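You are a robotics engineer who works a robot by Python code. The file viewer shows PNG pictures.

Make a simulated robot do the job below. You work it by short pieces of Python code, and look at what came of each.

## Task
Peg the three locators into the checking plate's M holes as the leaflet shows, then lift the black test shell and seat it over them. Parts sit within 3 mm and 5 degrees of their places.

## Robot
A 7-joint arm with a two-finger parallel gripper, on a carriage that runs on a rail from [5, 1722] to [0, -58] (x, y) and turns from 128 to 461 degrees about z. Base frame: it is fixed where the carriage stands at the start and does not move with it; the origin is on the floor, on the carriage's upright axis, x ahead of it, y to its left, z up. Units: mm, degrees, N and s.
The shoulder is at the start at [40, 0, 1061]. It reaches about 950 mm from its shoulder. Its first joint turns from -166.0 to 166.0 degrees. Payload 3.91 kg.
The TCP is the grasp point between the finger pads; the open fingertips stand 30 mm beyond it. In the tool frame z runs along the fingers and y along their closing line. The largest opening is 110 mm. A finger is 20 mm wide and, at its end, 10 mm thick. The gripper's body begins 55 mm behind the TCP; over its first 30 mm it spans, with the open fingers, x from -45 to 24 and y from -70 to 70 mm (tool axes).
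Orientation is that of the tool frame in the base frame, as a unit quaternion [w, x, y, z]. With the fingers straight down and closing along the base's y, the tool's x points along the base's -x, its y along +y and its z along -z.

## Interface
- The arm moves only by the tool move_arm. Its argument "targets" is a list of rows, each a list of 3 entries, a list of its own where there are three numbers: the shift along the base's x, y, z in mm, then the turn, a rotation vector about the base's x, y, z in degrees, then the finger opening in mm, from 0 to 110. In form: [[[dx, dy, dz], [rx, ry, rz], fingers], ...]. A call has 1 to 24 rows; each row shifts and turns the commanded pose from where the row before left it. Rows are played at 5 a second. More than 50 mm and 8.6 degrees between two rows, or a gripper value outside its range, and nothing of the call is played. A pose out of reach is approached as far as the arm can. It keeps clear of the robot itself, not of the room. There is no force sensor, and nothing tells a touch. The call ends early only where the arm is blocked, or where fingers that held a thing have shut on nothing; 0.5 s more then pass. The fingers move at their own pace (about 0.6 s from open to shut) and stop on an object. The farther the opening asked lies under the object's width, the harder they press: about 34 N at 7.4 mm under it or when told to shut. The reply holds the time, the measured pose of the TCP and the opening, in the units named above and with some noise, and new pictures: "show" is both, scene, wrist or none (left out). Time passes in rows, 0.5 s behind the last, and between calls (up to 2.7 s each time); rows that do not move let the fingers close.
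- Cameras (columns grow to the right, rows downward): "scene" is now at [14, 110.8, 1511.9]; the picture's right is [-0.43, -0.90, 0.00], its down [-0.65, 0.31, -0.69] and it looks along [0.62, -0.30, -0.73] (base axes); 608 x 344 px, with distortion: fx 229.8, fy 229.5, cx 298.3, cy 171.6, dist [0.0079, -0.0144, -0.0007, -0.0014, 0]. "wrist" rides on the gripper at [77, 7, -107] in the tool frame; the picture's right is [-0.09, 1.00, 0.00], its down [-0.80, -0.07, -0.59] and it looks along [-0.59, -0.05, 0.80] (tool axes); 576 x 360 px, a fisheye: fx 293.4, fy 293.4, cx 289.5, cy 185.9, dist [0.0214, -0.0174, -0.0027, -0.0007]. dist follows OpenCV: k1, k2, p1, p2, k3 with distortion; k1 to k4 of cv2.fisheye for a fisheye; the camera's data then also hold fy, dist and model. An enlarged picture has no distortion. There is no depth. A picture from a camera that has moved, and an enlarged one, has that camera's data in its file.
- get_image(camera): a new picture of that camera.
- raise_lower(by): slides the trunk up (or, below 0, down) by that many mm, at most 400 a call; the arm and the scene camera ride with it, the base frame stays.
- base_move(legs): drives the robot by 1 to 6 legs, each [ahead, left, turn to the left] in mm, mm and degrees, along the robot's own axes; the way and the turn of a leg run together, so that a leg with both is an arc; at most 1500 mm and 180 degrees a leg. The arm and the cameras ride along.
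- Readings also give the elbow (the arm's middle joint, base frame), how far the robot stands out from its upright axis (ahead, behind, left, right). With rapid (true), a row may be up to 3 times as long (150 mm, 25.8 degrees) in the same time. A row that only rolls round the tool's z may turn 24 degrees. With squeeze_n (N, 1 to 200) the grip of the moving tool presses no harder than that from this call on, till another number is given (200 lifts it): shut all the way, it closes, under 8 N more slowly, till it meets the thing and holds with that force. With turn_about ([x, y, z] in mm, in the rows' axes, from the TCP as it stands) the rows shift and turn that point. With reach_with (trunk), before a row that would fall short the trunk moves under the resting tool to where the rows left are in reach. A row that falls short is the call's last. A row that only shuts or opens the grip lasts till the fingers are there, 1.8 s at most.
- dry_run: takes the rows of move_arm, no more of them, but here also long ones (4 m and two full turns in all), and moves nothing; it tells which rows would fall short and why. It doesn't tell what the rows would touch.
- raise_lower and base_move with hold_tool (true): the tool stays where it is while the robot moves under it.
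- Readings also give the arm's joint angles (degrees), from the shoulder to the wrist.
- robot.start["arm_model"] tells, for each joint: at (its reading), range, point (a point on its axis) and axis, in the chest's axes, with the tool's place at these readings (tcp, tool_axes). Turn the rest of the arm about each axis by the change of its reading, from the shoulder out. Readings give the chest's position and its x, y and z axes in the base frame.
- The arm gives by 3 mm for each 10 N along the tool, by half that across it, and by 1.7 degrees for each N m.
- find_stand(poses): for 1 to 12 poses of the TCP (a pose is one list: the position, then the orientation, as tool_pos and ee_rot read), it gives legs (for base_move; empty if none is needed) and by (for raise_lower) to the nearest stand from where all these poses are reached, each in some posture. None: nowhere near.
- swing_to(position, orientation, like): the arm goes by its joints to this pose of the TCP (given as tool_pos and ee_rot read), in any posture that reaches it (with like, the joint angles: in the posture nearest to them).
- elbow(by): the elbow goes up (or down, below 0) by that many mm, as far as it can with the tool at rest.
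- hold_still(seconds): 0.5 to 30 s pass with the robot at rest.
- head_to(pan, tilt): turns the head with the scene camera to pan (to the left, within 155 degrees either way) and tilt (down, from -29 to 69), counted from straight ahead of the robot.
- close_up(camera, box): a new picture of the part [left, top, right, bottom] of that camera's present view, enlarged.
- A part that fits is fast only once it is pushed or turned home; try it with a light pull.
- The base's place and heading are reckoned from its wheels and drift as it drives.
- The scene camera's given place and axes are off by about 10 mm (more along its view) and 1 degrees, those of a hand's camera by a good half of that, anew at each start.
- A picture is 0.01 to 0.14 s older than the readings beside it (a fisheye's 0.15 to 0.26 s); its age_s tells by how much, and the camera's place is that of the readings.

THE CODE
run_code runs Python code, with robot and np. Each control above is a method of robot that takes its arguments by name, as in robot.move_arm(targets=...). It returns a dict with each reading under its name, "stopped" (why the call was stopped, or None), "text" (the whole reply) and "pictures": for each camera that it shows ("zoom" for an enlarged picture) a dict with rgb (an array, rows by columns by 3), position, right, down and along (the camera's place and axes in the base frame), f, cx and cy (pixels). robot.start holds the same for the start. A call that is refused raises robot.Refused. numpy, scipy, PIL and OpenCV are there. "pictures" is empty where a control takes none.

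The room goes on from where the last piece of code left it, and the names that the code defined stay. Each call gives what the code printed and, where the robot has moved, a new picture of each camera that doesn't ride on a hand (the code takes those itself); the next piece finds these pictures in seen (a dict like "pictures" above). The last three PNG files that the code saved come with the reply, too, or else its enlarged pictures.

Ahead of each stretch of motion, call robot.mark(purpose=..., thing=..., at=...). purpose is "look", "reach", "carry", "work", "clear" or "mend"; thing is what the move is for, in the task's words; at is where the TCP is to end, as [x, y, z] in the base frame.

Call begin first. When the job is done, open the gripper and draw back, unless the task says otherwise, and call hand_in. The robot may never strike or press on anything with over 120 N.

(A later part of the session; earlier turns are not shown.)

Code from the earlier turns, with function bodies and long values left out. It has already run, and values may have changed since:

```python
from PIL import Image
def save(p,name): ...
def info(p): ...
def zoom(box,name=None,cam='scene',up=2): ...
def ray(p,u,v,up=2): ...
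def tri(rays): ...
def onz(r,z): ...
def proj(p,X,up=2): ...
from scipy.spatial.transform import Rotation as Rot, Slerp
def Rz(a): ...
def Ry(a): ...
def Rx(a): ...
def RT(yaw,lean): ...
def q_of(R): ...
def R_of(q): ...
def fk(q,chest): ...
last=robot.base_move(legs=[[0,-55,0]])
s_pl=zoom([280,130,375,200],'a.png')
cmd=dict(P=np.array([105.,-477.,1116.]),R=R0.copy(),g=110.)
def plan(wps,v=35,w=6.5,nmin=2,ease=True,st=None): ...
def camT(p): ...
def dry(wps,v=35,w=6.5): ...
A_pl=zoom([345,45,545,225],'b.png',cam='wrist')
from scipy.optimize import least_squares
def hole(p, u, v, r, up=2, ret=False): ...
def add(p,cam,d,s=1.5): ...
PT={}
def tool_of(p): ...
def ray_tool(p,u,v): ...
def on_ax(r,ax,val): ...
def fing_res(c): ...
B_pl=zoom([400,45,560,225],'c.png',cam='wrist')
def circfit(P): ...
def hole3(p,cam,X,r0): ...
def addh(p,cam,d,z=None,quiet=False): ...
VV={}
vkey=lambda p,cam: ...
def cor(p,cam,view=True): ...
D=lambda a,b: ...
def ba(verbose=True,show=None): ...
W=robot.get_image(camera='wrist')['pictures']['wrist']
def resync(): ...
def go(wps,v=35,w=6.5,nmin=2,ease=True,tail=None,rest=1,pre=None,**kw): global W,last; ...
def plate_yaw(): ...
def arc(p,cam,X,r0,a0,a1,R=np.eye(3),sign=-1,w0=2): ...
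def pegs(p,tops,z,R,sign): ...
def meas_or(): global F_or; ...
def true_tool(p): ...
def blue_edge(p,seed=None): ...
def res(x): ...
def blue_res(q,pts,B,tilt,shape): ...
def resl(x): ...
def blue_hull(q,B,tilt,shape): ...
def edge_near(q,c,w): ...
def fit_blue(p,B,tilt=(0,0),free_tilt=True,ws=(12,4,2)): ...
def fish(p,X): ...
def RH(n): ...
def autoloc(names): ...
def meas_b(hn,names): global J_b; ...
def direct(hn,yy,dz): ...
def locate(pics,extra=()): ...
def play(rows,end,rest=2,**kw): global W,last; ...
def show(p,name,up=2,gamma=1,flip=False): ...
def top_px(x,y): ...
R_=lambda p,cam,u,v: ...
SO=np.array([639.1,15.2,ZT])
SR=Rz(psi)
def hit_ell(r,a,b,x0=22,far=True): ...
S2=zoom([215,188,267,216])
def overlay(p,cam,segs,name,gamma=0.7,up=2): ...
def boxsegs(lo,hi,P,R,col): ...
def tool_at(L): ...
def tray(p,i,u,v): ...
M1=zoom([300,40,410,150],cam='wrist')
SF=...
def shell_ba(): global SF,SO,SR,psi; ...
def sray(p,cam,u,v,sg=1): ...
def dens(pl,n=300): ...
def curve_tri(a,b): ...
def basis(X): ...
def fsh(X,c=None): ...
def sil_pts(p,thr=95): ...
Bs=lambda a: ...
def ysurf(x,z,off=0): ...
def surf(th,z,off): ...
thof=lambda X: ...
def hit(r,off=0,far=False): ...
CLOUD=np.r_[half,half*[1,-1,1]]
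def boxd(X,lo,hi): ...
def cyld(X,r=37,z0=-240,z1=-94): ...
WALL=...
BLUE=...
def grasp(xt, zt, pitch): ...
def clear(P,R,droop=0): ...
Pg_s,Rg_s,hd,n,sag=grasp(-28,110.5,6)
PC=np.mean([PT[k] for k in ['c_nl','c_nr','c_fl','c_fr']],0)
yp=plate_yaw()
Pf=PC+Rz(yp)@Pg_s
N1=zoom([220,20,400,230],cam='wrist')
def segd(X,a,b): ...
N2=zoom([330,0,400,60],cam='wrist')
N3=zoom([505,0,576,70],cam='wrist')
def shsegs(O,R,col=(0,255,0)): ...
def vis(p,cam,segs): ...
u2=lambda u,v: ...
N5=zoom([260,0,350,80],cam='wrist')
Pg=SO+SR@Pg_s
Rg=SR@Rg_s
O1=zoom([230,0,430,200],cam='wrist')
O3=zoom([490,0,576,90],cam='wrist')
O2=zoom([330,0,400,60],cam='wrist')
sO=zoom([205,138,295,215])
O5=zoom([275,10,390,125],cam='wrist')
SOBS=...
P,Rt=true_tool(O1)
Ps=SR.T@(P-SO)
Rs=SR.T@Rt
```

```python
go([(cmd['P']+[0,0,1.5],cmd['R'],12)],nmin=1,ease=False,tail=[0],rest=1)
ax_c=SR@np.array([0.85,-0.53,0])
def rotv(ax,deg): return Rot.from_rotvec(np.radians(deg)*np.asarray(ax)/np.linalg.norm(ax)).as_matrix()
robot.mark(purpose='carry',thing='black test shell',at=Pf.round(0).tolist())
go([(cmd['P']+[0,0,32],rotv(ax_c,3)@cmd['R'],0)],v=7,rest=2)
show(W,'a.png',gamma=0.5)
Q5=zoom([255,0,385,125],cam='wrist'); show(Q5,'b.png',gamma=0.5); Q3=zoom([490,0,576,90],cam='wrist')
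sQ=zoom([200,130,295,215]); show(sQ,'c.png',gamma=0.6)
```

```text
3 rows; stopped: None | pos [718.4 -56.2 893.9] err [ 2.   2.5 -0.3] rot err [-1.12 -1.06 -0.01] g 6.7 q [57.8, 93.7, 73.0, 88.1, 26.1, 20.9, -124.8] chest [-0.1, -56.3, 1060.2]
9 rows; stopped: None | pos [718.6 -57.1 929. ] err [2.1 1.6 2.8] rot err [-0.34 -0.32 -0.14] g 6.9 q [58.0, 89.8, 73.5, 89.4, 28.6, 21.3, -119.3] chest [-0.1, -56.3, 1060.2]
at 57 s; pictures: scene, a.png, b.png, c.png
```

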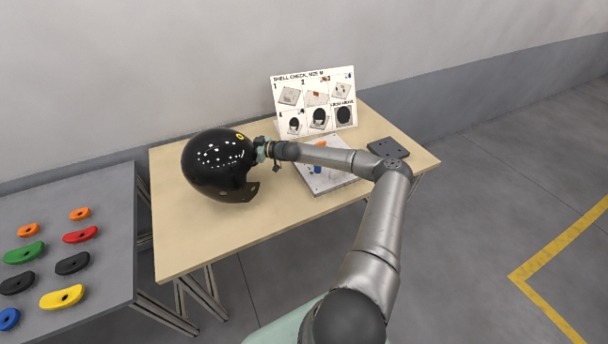

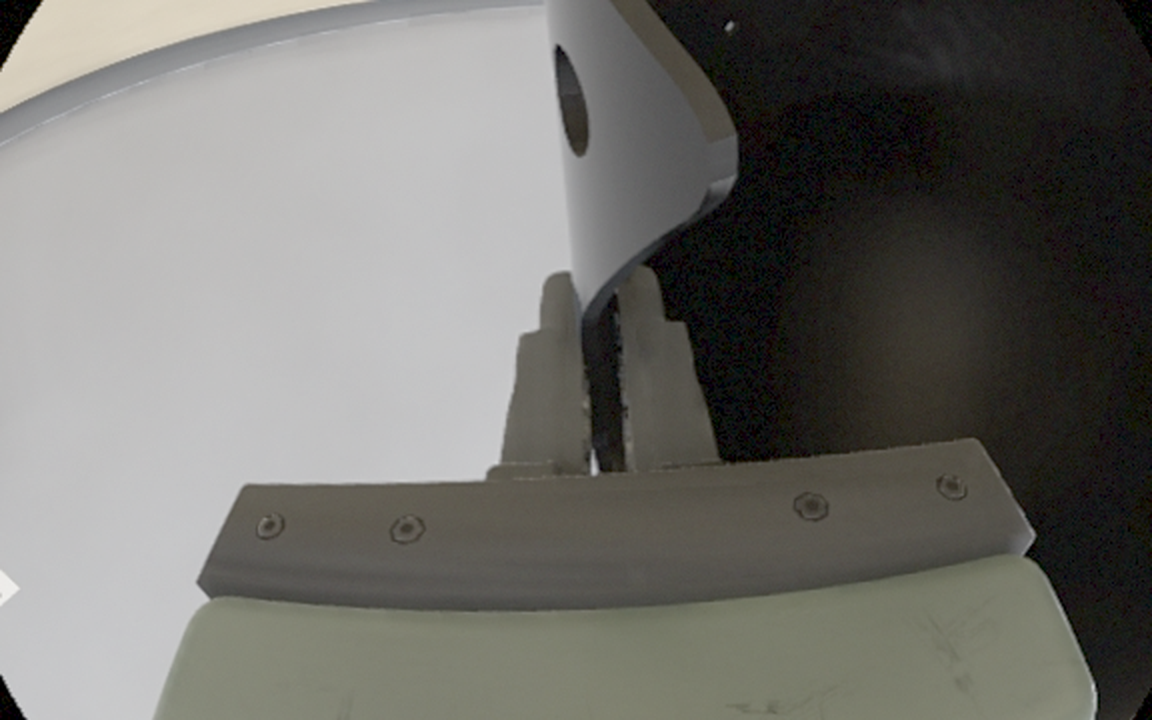

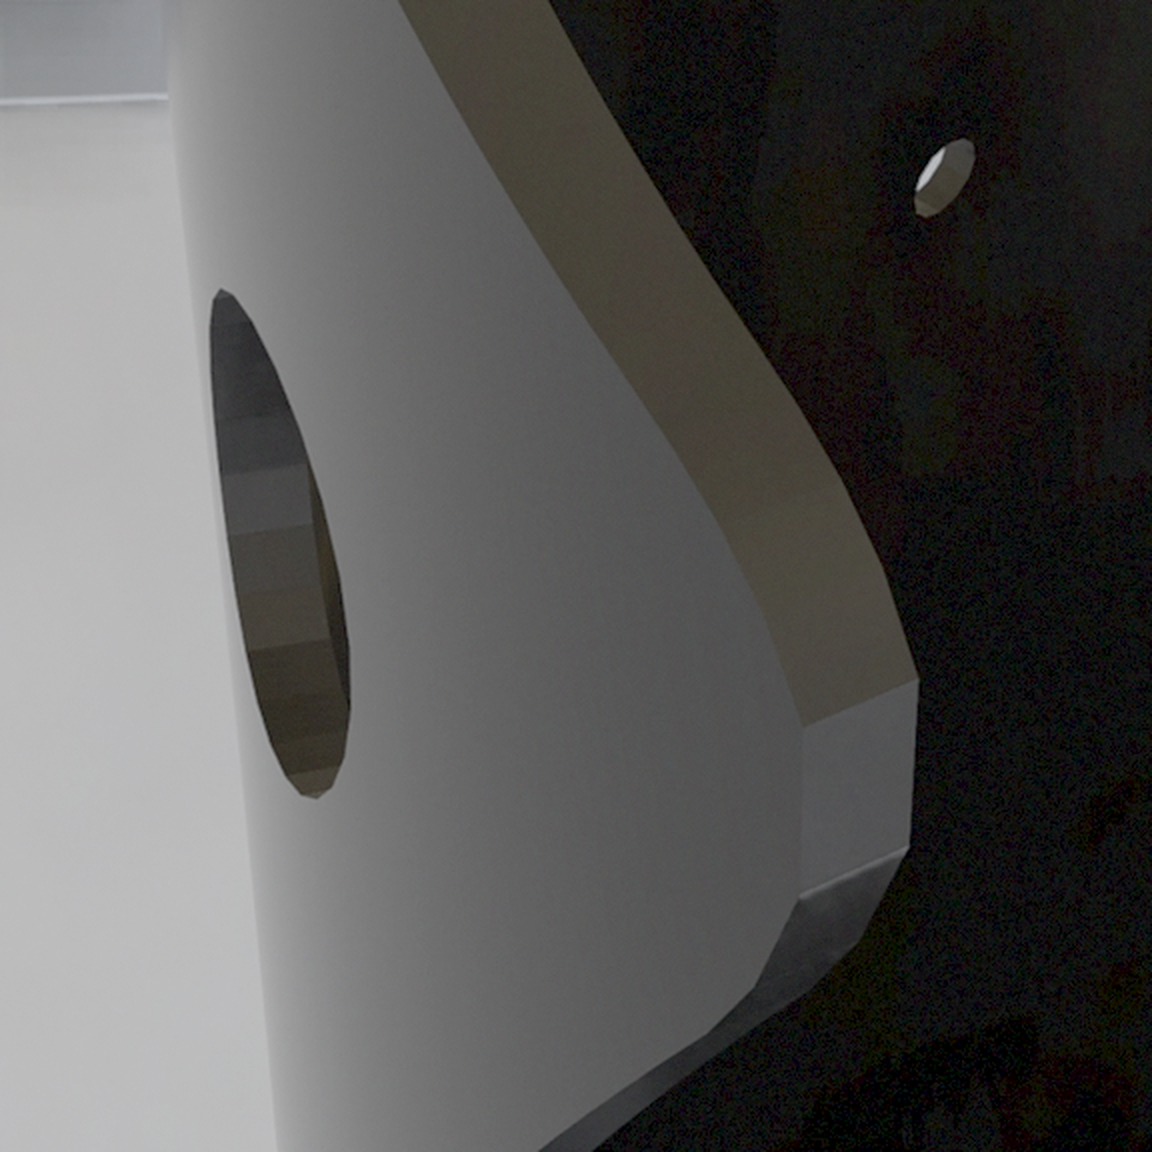

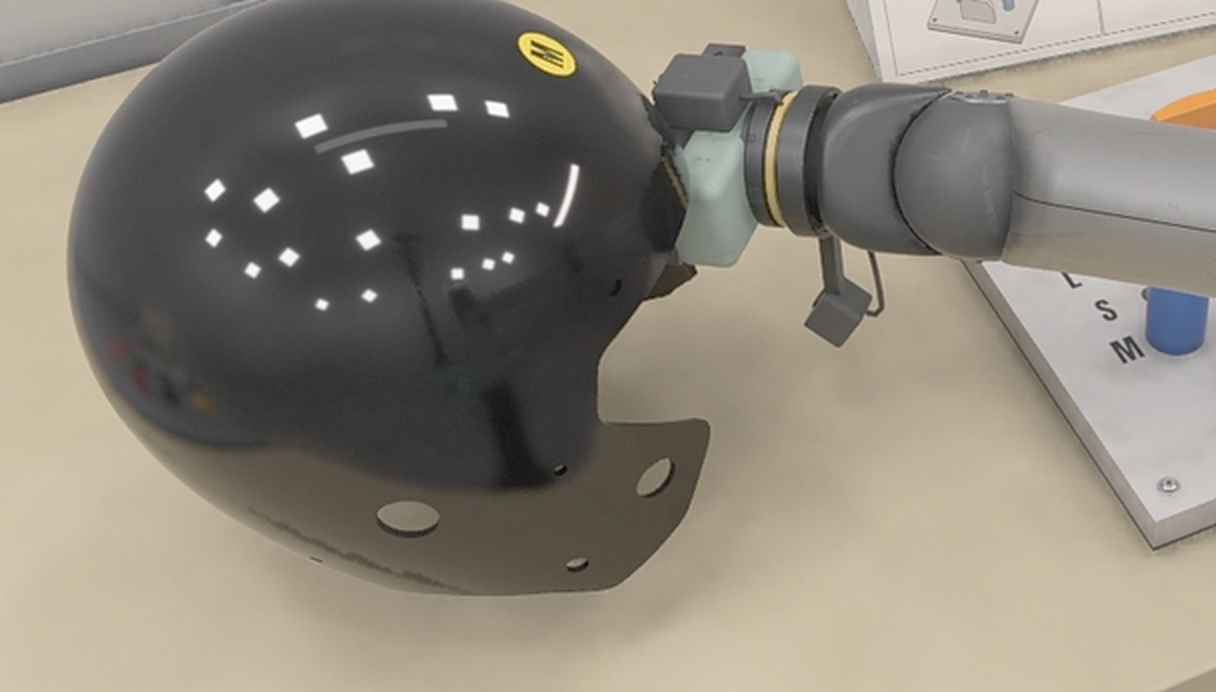

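```python
show(Q3,'a.png',gamma=0.5,up=1)
def inhand(obs,x0=None):
    # obs: (name,sg,pic,u,v,sigma); returns shell pose in the (corrected) wrist camera frame
    oc,Rc=camT(cor(O1,'w')); t0=Rc.T@(SO-oc); R0_=Rc.T@SR
    def res(x):
        R=Rot.from_rotvec(np.radians(x[3:])).as_matrix()@R0_; out=[]
        for n,sg,p,u,v,s in obs:
            d=t0+x[:3]+R@(SF[n]*[1,sg,1]); out.append(((np.array([p['cx'],p['cy']])+p['f']*d[:2]/d[2]+.5)*2-.5-[u,v])/s)
        return np.concatenate(out)
    s=least_squares(res,np.zeros(6)); print('inhand cost',round(2*s.cost,1),s.x.round(2),np.sqrt(np.diag(np.linalg.inv(s.jac.T@s.jac))).round(2))
    return t0+s.x[:3],Rot.from_rotvec(np.radians(s.x[3:])).as_matrix()@R0_
qo=[('t_ol',-1,Q5,805,726,3),('t_il',-1,Q5,918,678,3),('t_oh',-1,Q5,801,899,3),('t_ih',-1,Q5,910,846,3),('rh',-1,Q5,945,177,1.5),('jh',-1,Q5,280,544,6)]
ts,Rs_=inhand(qo)
def shell_world(p):
    oc,Rc=camT(cor(p,'w')); return oc+Rc@ts,Rc@Rs_
O_,R_w=shell_world(Q5); print(O_,Rot.from_matrix(R_w).as_euler('ZYX',degrees=True))
print([proj(cor(Q3,'w'),O_+R_w@(SF[n]*[1,sg,1]),1).round() for n,sg in(('rh',1),('kink',1),('kink',-1))])
print([(n,proj(cor(sQ,'s'),O_+R_w@SF[n]).round()) for n in('ear','h1','h2','jh','bh','st')])
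```

```text
inhand cost 13.5 [-1.74 -0.28  4.69  0.38 -2.38  0.22] [0.44 0.52 0.59 0.14 0.28 0.35]
[641.95598119  23.49970505 824.45560042] [74.18357179 -1.35638647  4.14744727]
[array([457., 445.]), array([426., 317.]), array([ 31., 388.])]
[('ear', array([399., 512.])), ('h1', array([552., 462.])), ('h2', array([570., 560.])), ('jh', array([649., 472.])), ('bh', array([605., 279.])), ('st', array([538.,  46.]))]
at 57 s; pictures: a.png
```

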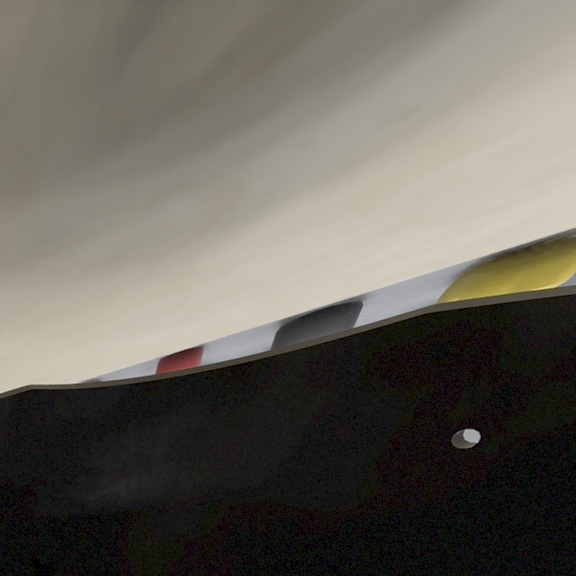

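```python
qo+=[('rh',1,Q3,*u2(466,438.5),1.5),('kink',1,Q3,*u2(428,311),10),('kink',-1,Q3,*u2(30,387),10)]
ts,Rs_=inhand(qo)
O_,R_w=shell_world(Q5); print(O_,Rot.from_matrix(R_w).as_euler('ZYX',degrees=True))
def scene_fit(obs,O0,Rw0,sp=2.0,sr=0.15):
    def res(x):
        R=Rot.from_rotvec(np.radians(x[3:])).as_matrix()@Rw0
        return np.r_[np.concatenate([(proj(cor(p,'s'),O0+x[:3]+R@(SF[n]*[1,sg,1]))-[u,v])/s for n,sg,p,u,v,s in obs]),x[:3]/sp,x[3:]/sr]
    s=least_squares(res,np.zeros(6)); print('scene fit cost',round(2*s.cost,1),'delta',s.x.round(2),'res',s.fun[:-6].round(1))
    return O0+s.x[:3],Rot.from_rotvec(np.radians(s.x[3:])).as_matrix()@Rw0
so=[('ear',1,sQ,408,519,2),('h1',1,sQ,560,470,1),('h2',1,sQ,577,565,2),('jh',1,sQ,655,477,1),('bh',1,sQ,615,287,1),('st',0,sQ,547,53,1)]
O2_,R2_=scene_fit(so,O_+[-1.2,-1.2,-2.7],R_w); print(O2_)
# shell relative to the commanded tool pose
relR=cmd['R'].T@R2_; relP=cmd['R'].T@(O2_-cmd['P'])
def tcp_for(O,R):
    Rt=R@relR.T; return np.array(O,float)-Rt@relP,Rt
wps=[(*tcp_for([640,5,885],Rz(72)),0),(*tcp_for([636,-110,903],Rz(52)),0),(*tcp_for([631,-300,903],Rz(16)),0),(*tcp_for(PC+[0,4,96],Rz(yp+0.5)),0),(*tcp_for(PC+[0,0,70],Rz(yp)),0)]
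print([w[0].round() for w in wps])
dry(wps+[(*tcp_for(PC,Rz(yp)),0)],v=40,w=8)
```

```text
inhand cost 18.9 [-2.44 -0.51  3.56  0.16 -2.   -0.21] [0.11 0.17 0.21 0.05 0.06 0.06]
[641.84751948  22.46046179 823.5988244 ] [74.27844108 -1.3197025   3.53068119]
scene fit cost 4.8 delta [ 0.08 -0.05  1.29  0.13 -0.04 -0.04] res [-0.3 -0.   0.5 -0.8  0.3 -0.   0.9  0.4 -1.  -0.1 -0.3  0.6]
[640.72300827  21.20913193 822.18428653]
[array([707., -73., 996.]), array([ 672., -206., 1014.]), array([ 604., -399., 1014.]), array([ 576., -476., 1009.]), array([ 575., -479.,  983.])]
17 every row is in reach
at 57 s; pictures: scene
```

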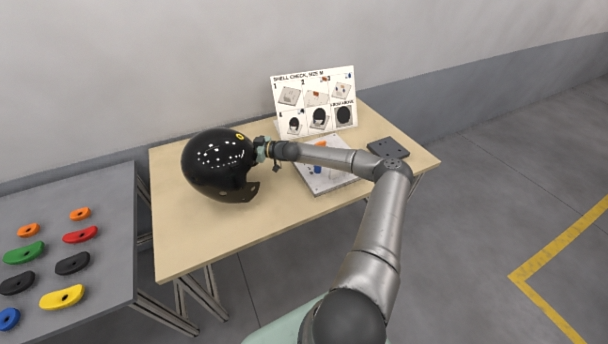

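```python
robot.mark(purpose='carry',thing='black test shell',at=tcp_for(PC,Rz(yp))[0].round(0).tolist())
go(wps,v=31,w=5.8,rest=2)
show(W,'a.png',gamma=0.5)
U5=zoom([255,0,385,125],cam='wrist'); U3=zoom([490,0,576,90],cam='wrist')
Image.fromarray((255*(np.hstack([U5['rgb'],U3['rgb']])/255.)**.5).astype(np.uint8)).save('b.png')
sU=zoom([280,95,385,200]); show(sU,'c.png',gamma=0.6)
```

```text
21 rows; stopped: None | pos [ 575.9 -475.4  987.9] err [1.1 3.9 4.9] rot err [ 0.03  0.48 -0.26] g 7.7 q [97.0, 103.6, 92.5, 110.1, 6.5, -38.9, -109.8] chest [-0.1, -56.5, 1059.8]
at 62 s; pictures: scene, a.png, b.png, c.png
```

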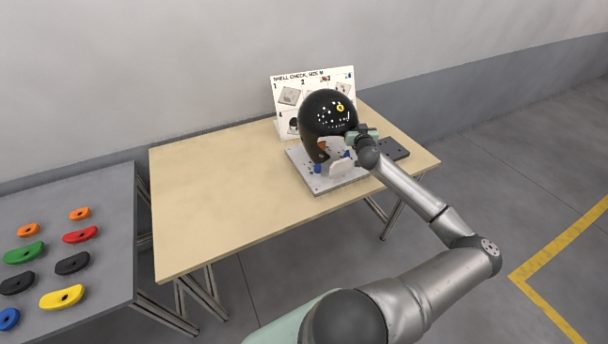

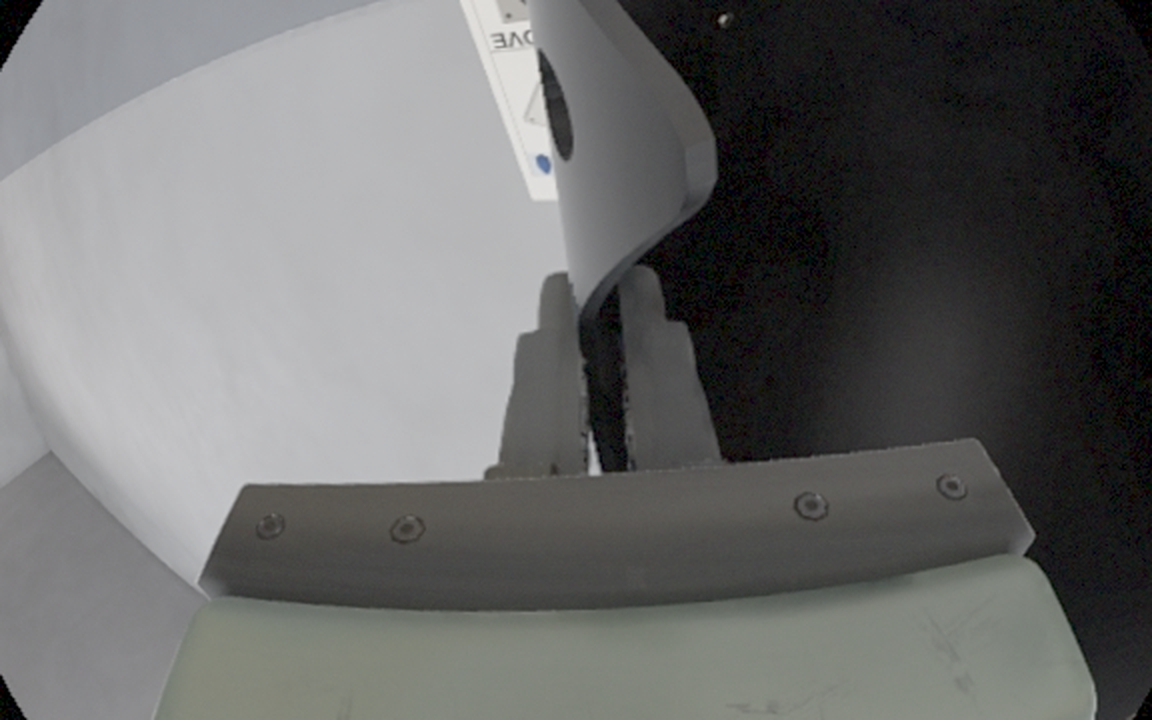

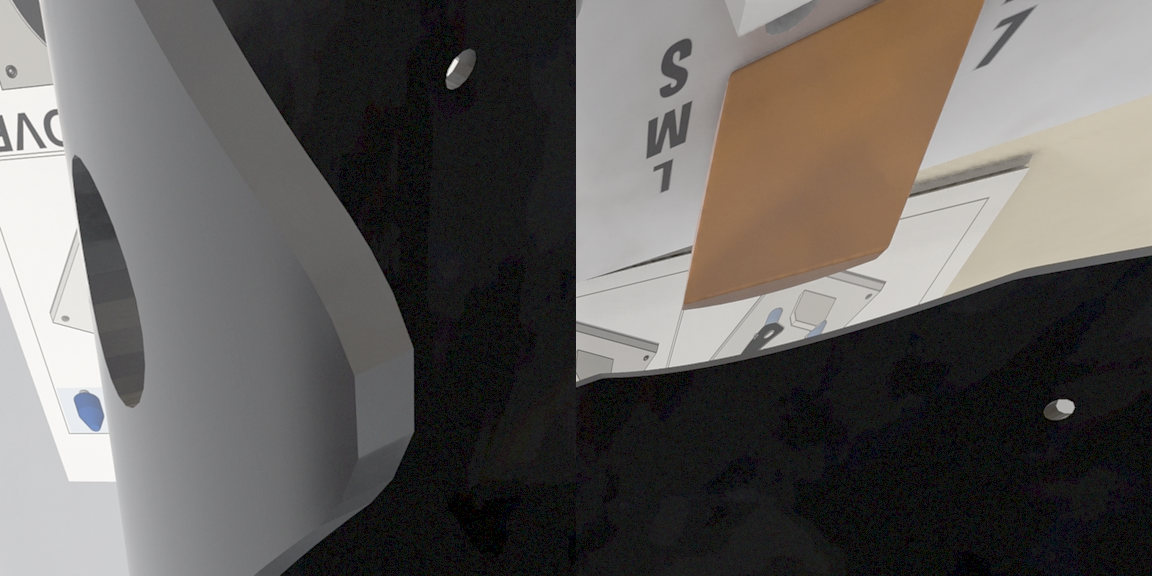

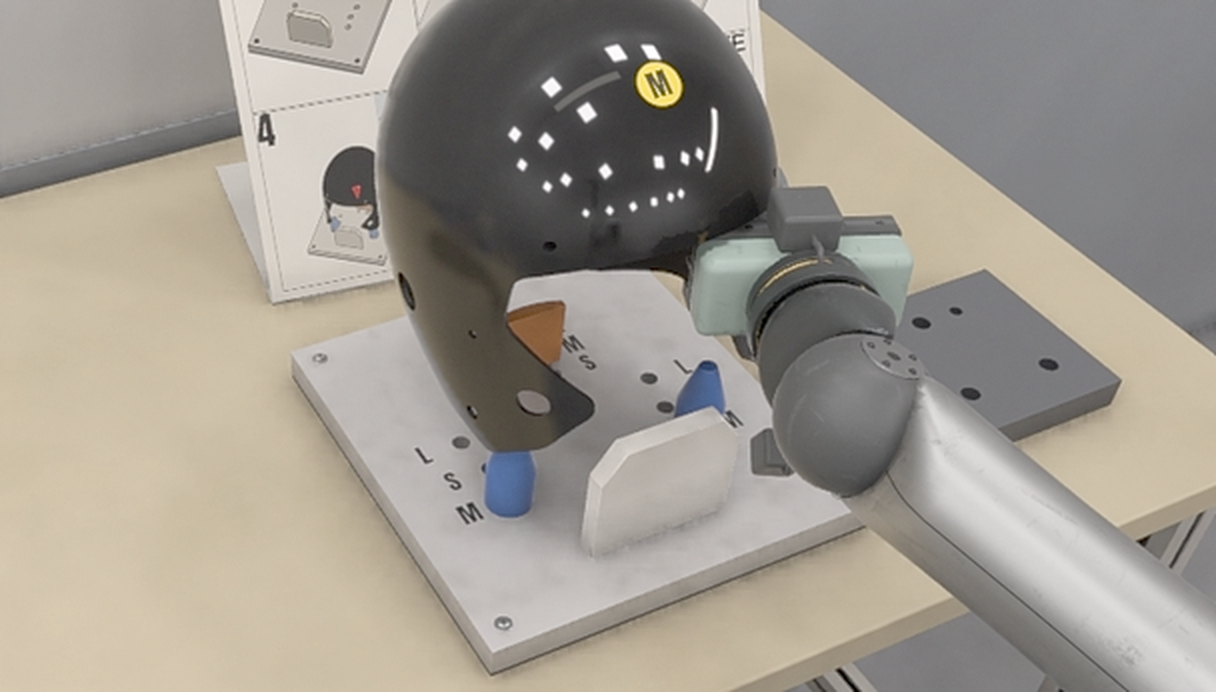

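```python
print(last['elbow'])
sU2=zoom([298,122,358,178]); show(sU2,'c.png',gamma=0.5)
show(U5,'a.png',gamma=0.5); show(U3,'b.png',gamma=0.5)
```

```text
[33.8, -431.6, 972.3]
at 62 s; pictures: c.png, a.png, b.png
```

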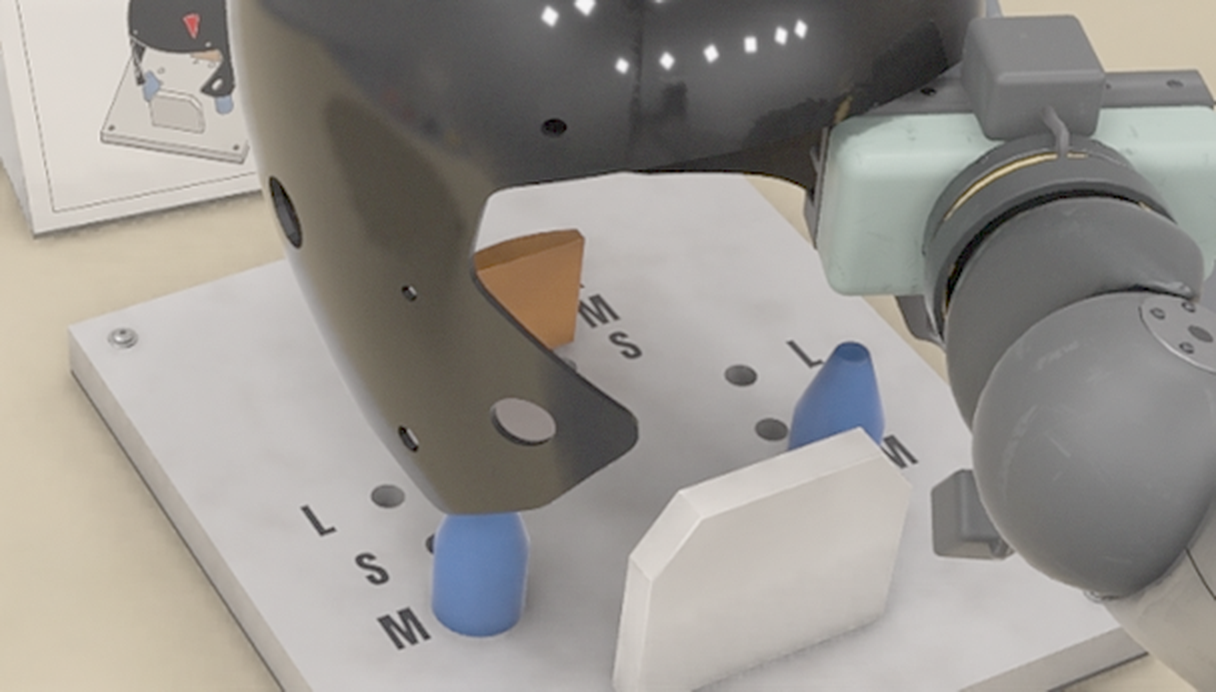

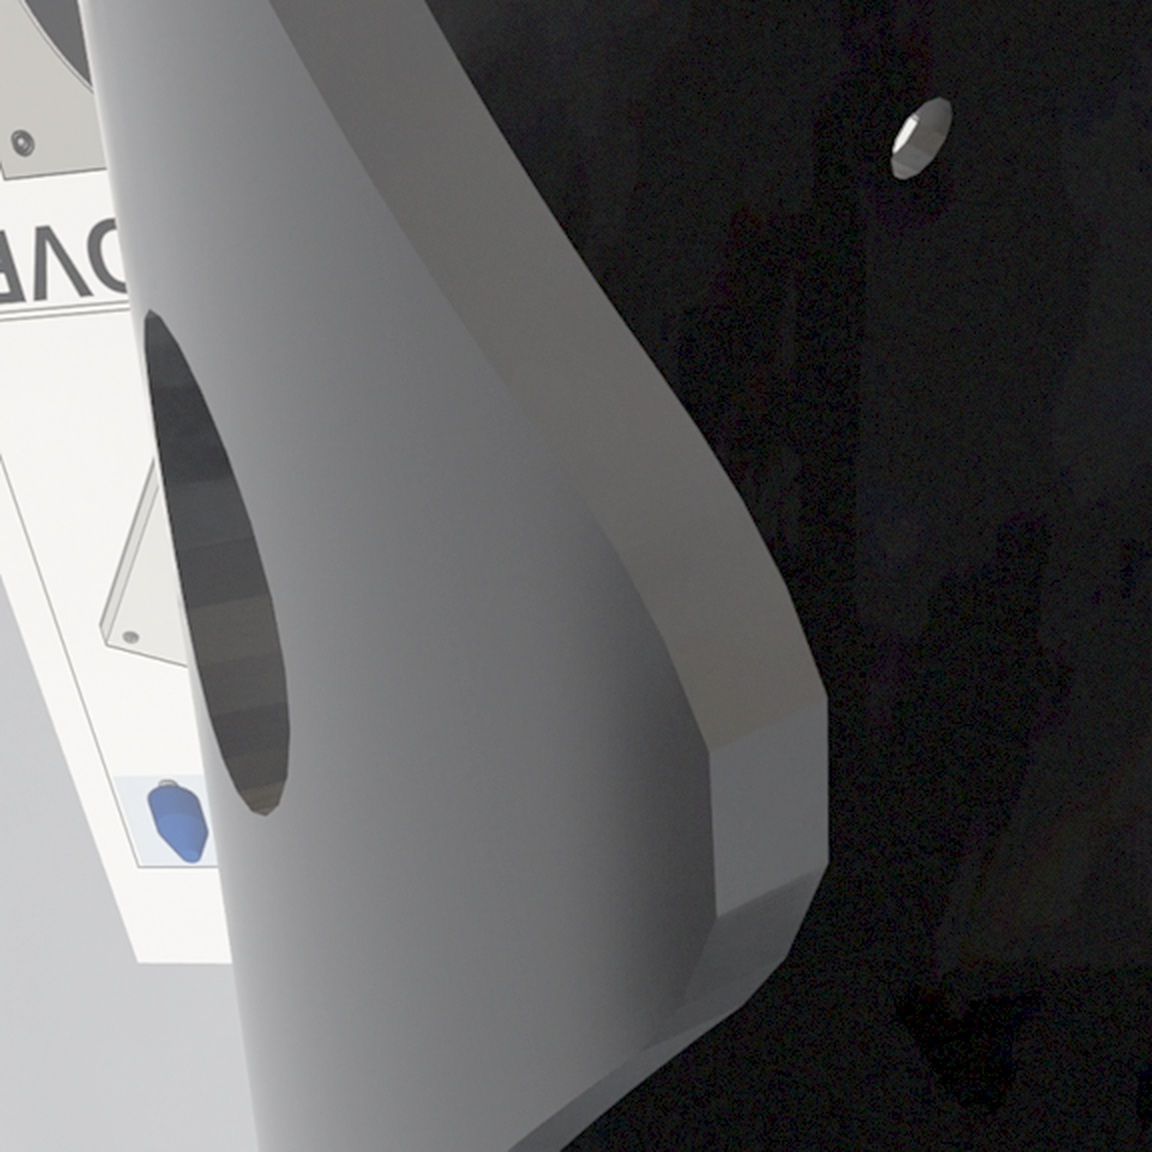

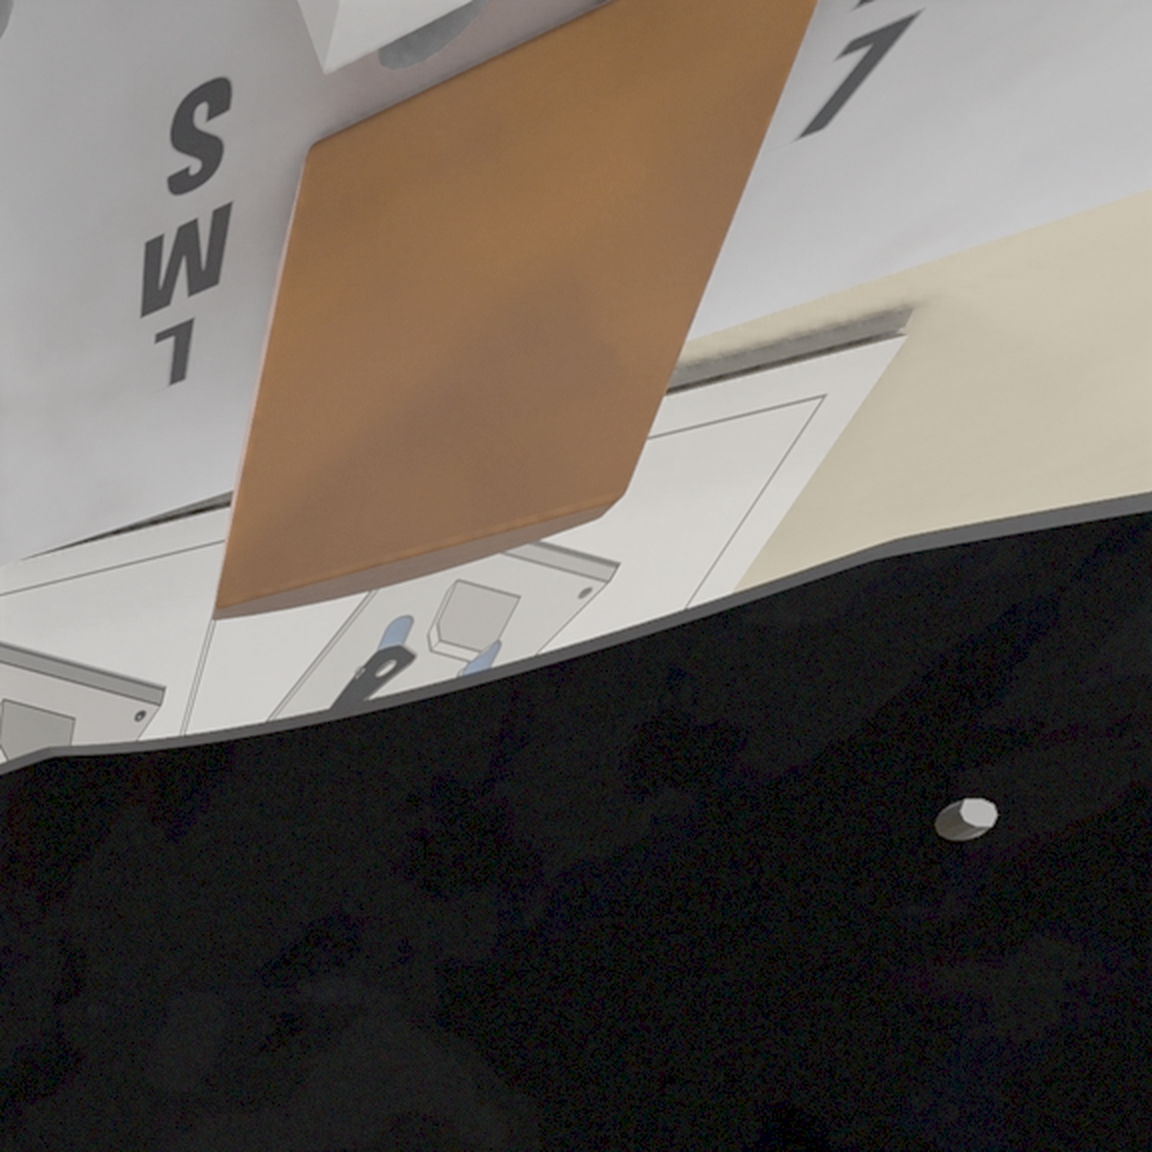

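```python
HM=(PT['hM1']+PT['hM2'])/2
PT.update(q_br=HM+[-11.7,-27.8,0],q_bl=HM+[-11.7,27.8,0],q_tr=HM+[-11.7,-27.8,49.3],q_tl=HM+[-11.7,27.8,49.3])
SLD={'ear':sray(S2,'s',304,385)[1],'h2':sray(S2,'s',771,461)[1]}
def joint(sh,wo,O0,Rw0,slide=False):
    views=list(dict.fromkeys([vkey(o[2],o[3]) for o in sh]+[vkey(o[1],o[2]) for o in wo]))
    def res(x):
        R=Rot.from_rotvec(np.radians(x[3:6])).as_matrix()@Rw0; vv=x[8:].reshape(-1,6); sl=dict(ear=x[6],h2=x[7])
        for v,d in zip(views,vv): VV[v]=d
        out=[(proj(cor(p,c),O0+x[:3]+R@((SF[n]+(SLD[n]*sl[n] if n in sl else 0))*[1,sg,1]))-[u,v])/s for n,sg,p,c,u,v,s in sh]
        out+=[(proj(cor(p,c),PT[n])-[u,v])/s for n,p,c,u,v,s in wo]
        out+=[((vv-np.array([[0]*6 if v[0]=='s' else WB0 for v in views]))/np.array([[.5,.5,.5,.05,.05,.05] if v[0]=='s' else [1.5,1.5,1.5,.1,.1,.1] for v in views])).ravel(),x[6:8]/(9 if slide else 0.01)]
        return np.concatenate(out)
    s=least_squares(res,np.zeros(8+6*len(views))); r=res(s.x); sd=np.sqrt(np.diag(np.linalg.inv(s.jac.T@s.jac)))
    O=O0+s.x[:3]; R=Rot.from_rotvec(np.radians(s.x[3:6])).as_matrix()@Rw0
    if slide:
        SF['ear']=SF['ear']+SLD['ear']*s.x[6]; SF['h2']=SF['h2']+SLD['h2']*s.x[7]; print(SF['ear'],SF['h2'])
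    print('cost',round(2*s.cost,1),'offset',(O-PC).round(1),'yaw,pitch,roll',Rot.from_matrix(Rz(-yp)@R).as_euler('ZYX',degrees=True).round(2),'sd',sd[:6].round(2))
    print('views',s.x[8:].round(2),[(o[0],rr.round(1)) for o,rr in zip(sh+wo,r[:2*len(sh+wo)].reshape(-1,2)) if np.abs(rr).max()>2])
    return O,R
WB0=[0,-1.5,-2.5,0,0,0]
sh=[('t_ol',-1,U5,'w',709,750,4),('t_il',-1,U5,'w',827,697,4),('t_oh',-1,U5,'w',716,919,4),('t_ih',-1,U5,'w',829,861,4),('rh',-1,U5,'w',921,138,2),('jh',-1,U5,'w',217,563,8),('rh',1,U3,'w',966,819,2),('kink',1,U3,'w',880,550,12),('kink',-1,U3,'w',50,752,12),
('bh',1,sU2,'s',554,127,1),('h1',1,sU2,'s',409,292,1),('h2',1,sU2,'s',408,438,1),('jh',1,sU2,'s',523,421,1),('ear',1,sU2,'s',286,212,1),('st',0,sU,'s',659,83,1)]
wo=[('wtb_r',U3,'w',327,73,10),('q_br',U3,'w',309,146,5),('q_tr',U3,'w',214,611,5),('q_tl',U3,'w',627,492,5),('c_fl',sU2,'s',69,328,1.5),('wt_l',sU2,'s',700,516,1.5),('wtb_l',sU2,'s',681,492,1.5),('wtb_r',sU2,'s',861,427,1.5)]
wo+=[(n,sU2,'s',*hole3(sU2,'s',PT[n],RH(n))[3],0.6) for n in('lL','rL')]
Oc,Rcur=joint(sh,wo,PC+[0,0,70],np.eye(3),slide=True)
P,Rt=true_tool(U5); print(P-cmd['P']); print(clear(Rcur.T@(P-Oc),Rcur.T@Rt))
from scipy.spatial import cKDTree
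ORG=np.array([[70.2-11.7+x,y,z] for y in np.arange(-28,28.1,2) for z in np.arange(0,50.1,2) for x in [26-5.3*(y/28)**2-max(0,z-25)*0.62]])
for nm,X in(('wall',WALL),('blue',BLUE),('orange',ORG)): print(nm,[round(cKDTree(CLOUD[CLOUD[:,2]<100]+[0,0,dz]).query(X)[0].min(),1) for dz in(0,10,20,30,40,50)])
```

```text
[ 18.56229246 110.66309609  76.46259831] [-41.77909773  99.07008432  23.10744441]
cost 55.4 offset [-3.4  3.  66.4] yaw,pitch,roll [ 0.21  2.01 -1.12] sd [0.53 0.28 0.38 0.09 0.08 0.1 ]
views [-0.13 -2.61 -1.98  0.27  0.14  0.01  0.04  0.14 -0.17 -0.   -0.    0.  ] [('t_il', array([-1.3, -3. ])), ('q_tr', array([ 1.1, -2.1]))]
[1.2106519  4.37047956 1.16263578]
body 6 motor 3 cam 45 wrist 23 wall 10 blue 42 camz 24
wall [np.float64(3.1), np.float64(3.1), np.float64(6.0), np.float64(10.5), np.float64(16.4), np.float64(22.4)]
blue [np.float64(5.2), np.float64(5.2), np.float64(5.2), np.float64(5.3), np.float64(8.3), np.float64(11.4)]
orange [np.float64(1.1), np.float64(1.1), np.float64(1.1), np.float64(3.7), np.float64(8.9), np.float64(14.2)]
at 62 s; pictures: none, as the robot has not moved
```

```python
relR=cmd['R'].T@Rcur; relP=cmd['R'].T@(Oc-cmd['P'])
Rlev=Rz(yp)@Ry(-0.3)@Rx(0.3)
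wps=[(*tcp_for(PC+[0.5,0,55],Rlev),0),(*tcp_for(PC+[0.5,0,31],Rlev),0)]
go(wps,v=7,w=1.2,rest=2)
V5=zoom([255,0,385,125],cam='wrist'); V3=zoom([490,0,576,90],cam='wrist'); sV=zoom([296,104,366,180]); sV2=zoom([298,126,358,182])
Image.fromarray((255*(np.hstack([V5['rgb'],V3['rgb']])/255.)**.5).astype(np.uint8)).save('b.png')
show(W,'a.png',gamma=0.5); show(sV,'c.png',gamma=0.5)
```

```text
10 rows; stopped: None | pos [ 576.2 -484.1  945.4] err [2.3 0.7 2.3] rot err [-0.22  0.37  0.04] g 7.8 q [97.5, 103.7, 86.1, 107.5, -6.2, -35.1, -95.8] chest [0.2, -56.6, 1060.8]
at 64 s; pictures: scene, b.png, a.png, c.png
```

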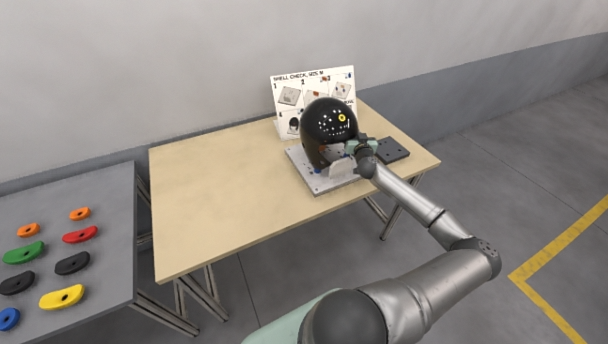

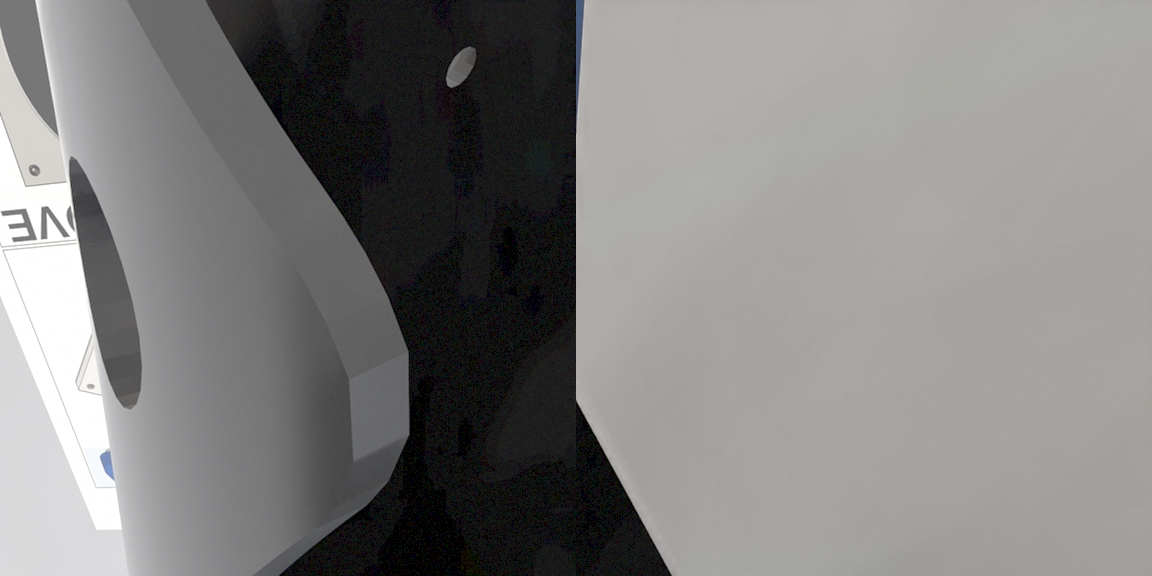

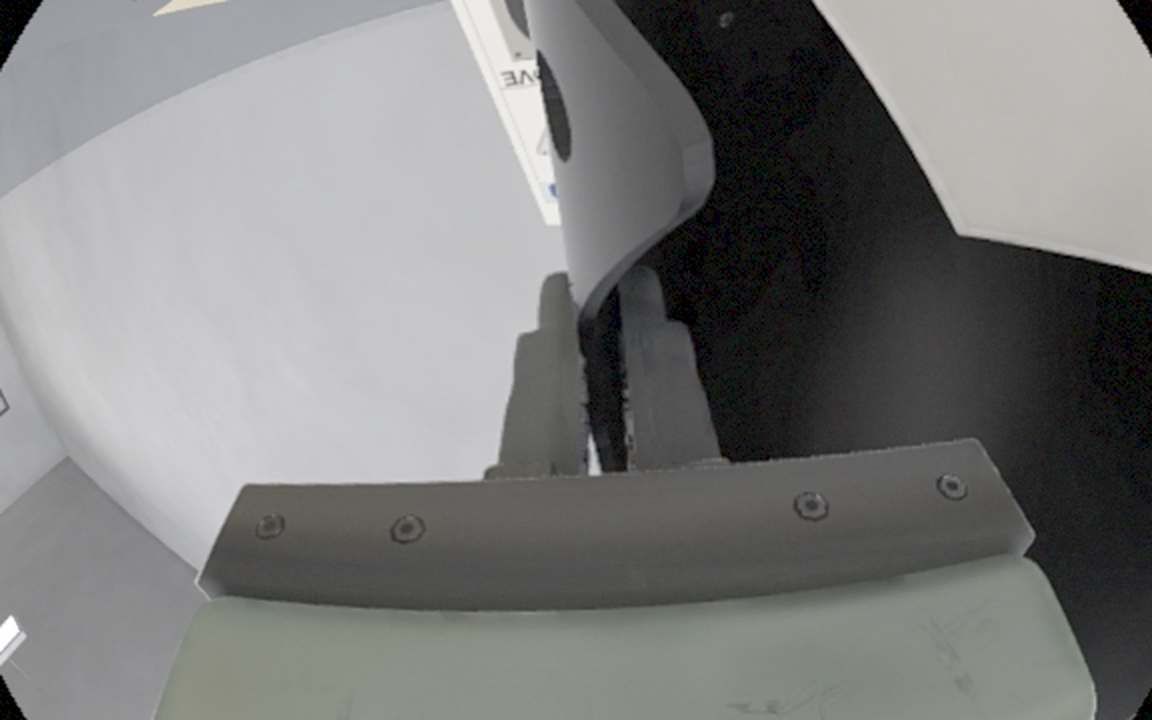

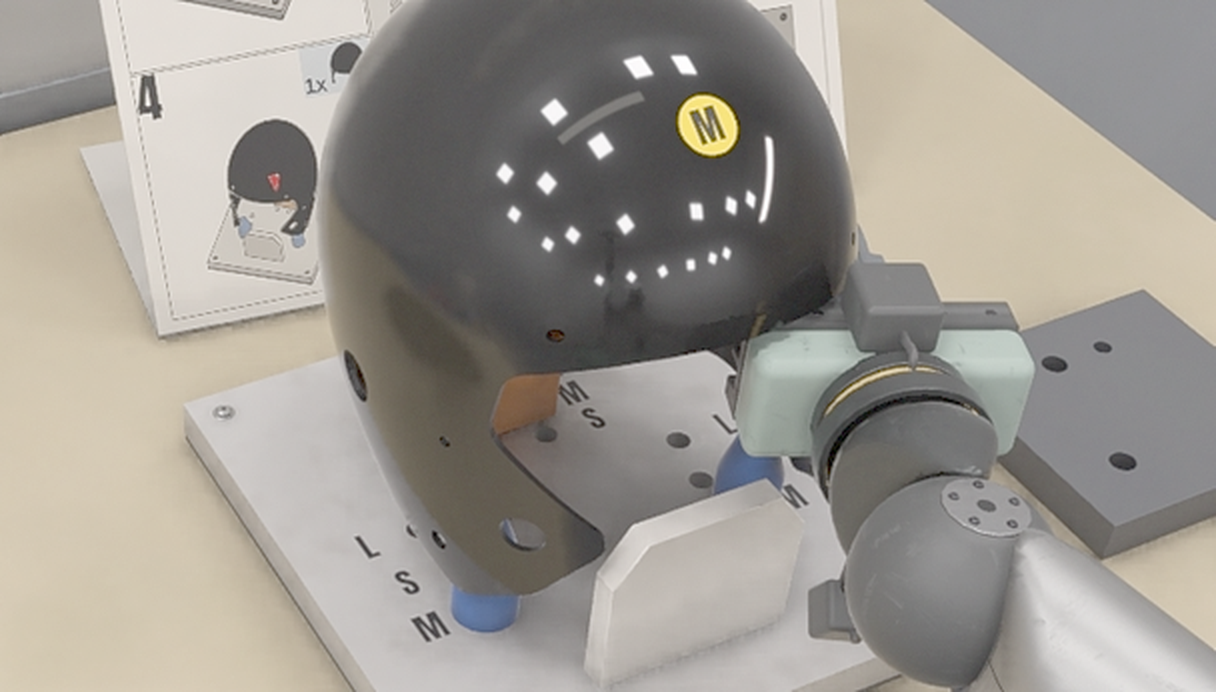

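```python
t=tri([R_(s_pl,'s',854,311),R_(A_pl,'w',381,647),R_(B_pl,'w',877,740)]); PT['ws_r']=t[0]; print(t,t[0]-PC)
V6=zoom([440,80,520,160],cam='wrist'); show(V6,'a.png',gamma=0.6,up=1); show(V5,'b.png',gamma=0.5); show(sV2,'c.png',gamma=0.5)
print(proj(cor(V6,'w'),PT['ws_r'],1))
```

```text
(array([ 517.7, -440.5,  863.8]), [0.3, 0.1, 0.2]) [-110.93105814  -49.06950957   61.91352671]
[-154.71962994 -776.17872913]
at 64 s; pictures: a.png, b.png, c.png
```

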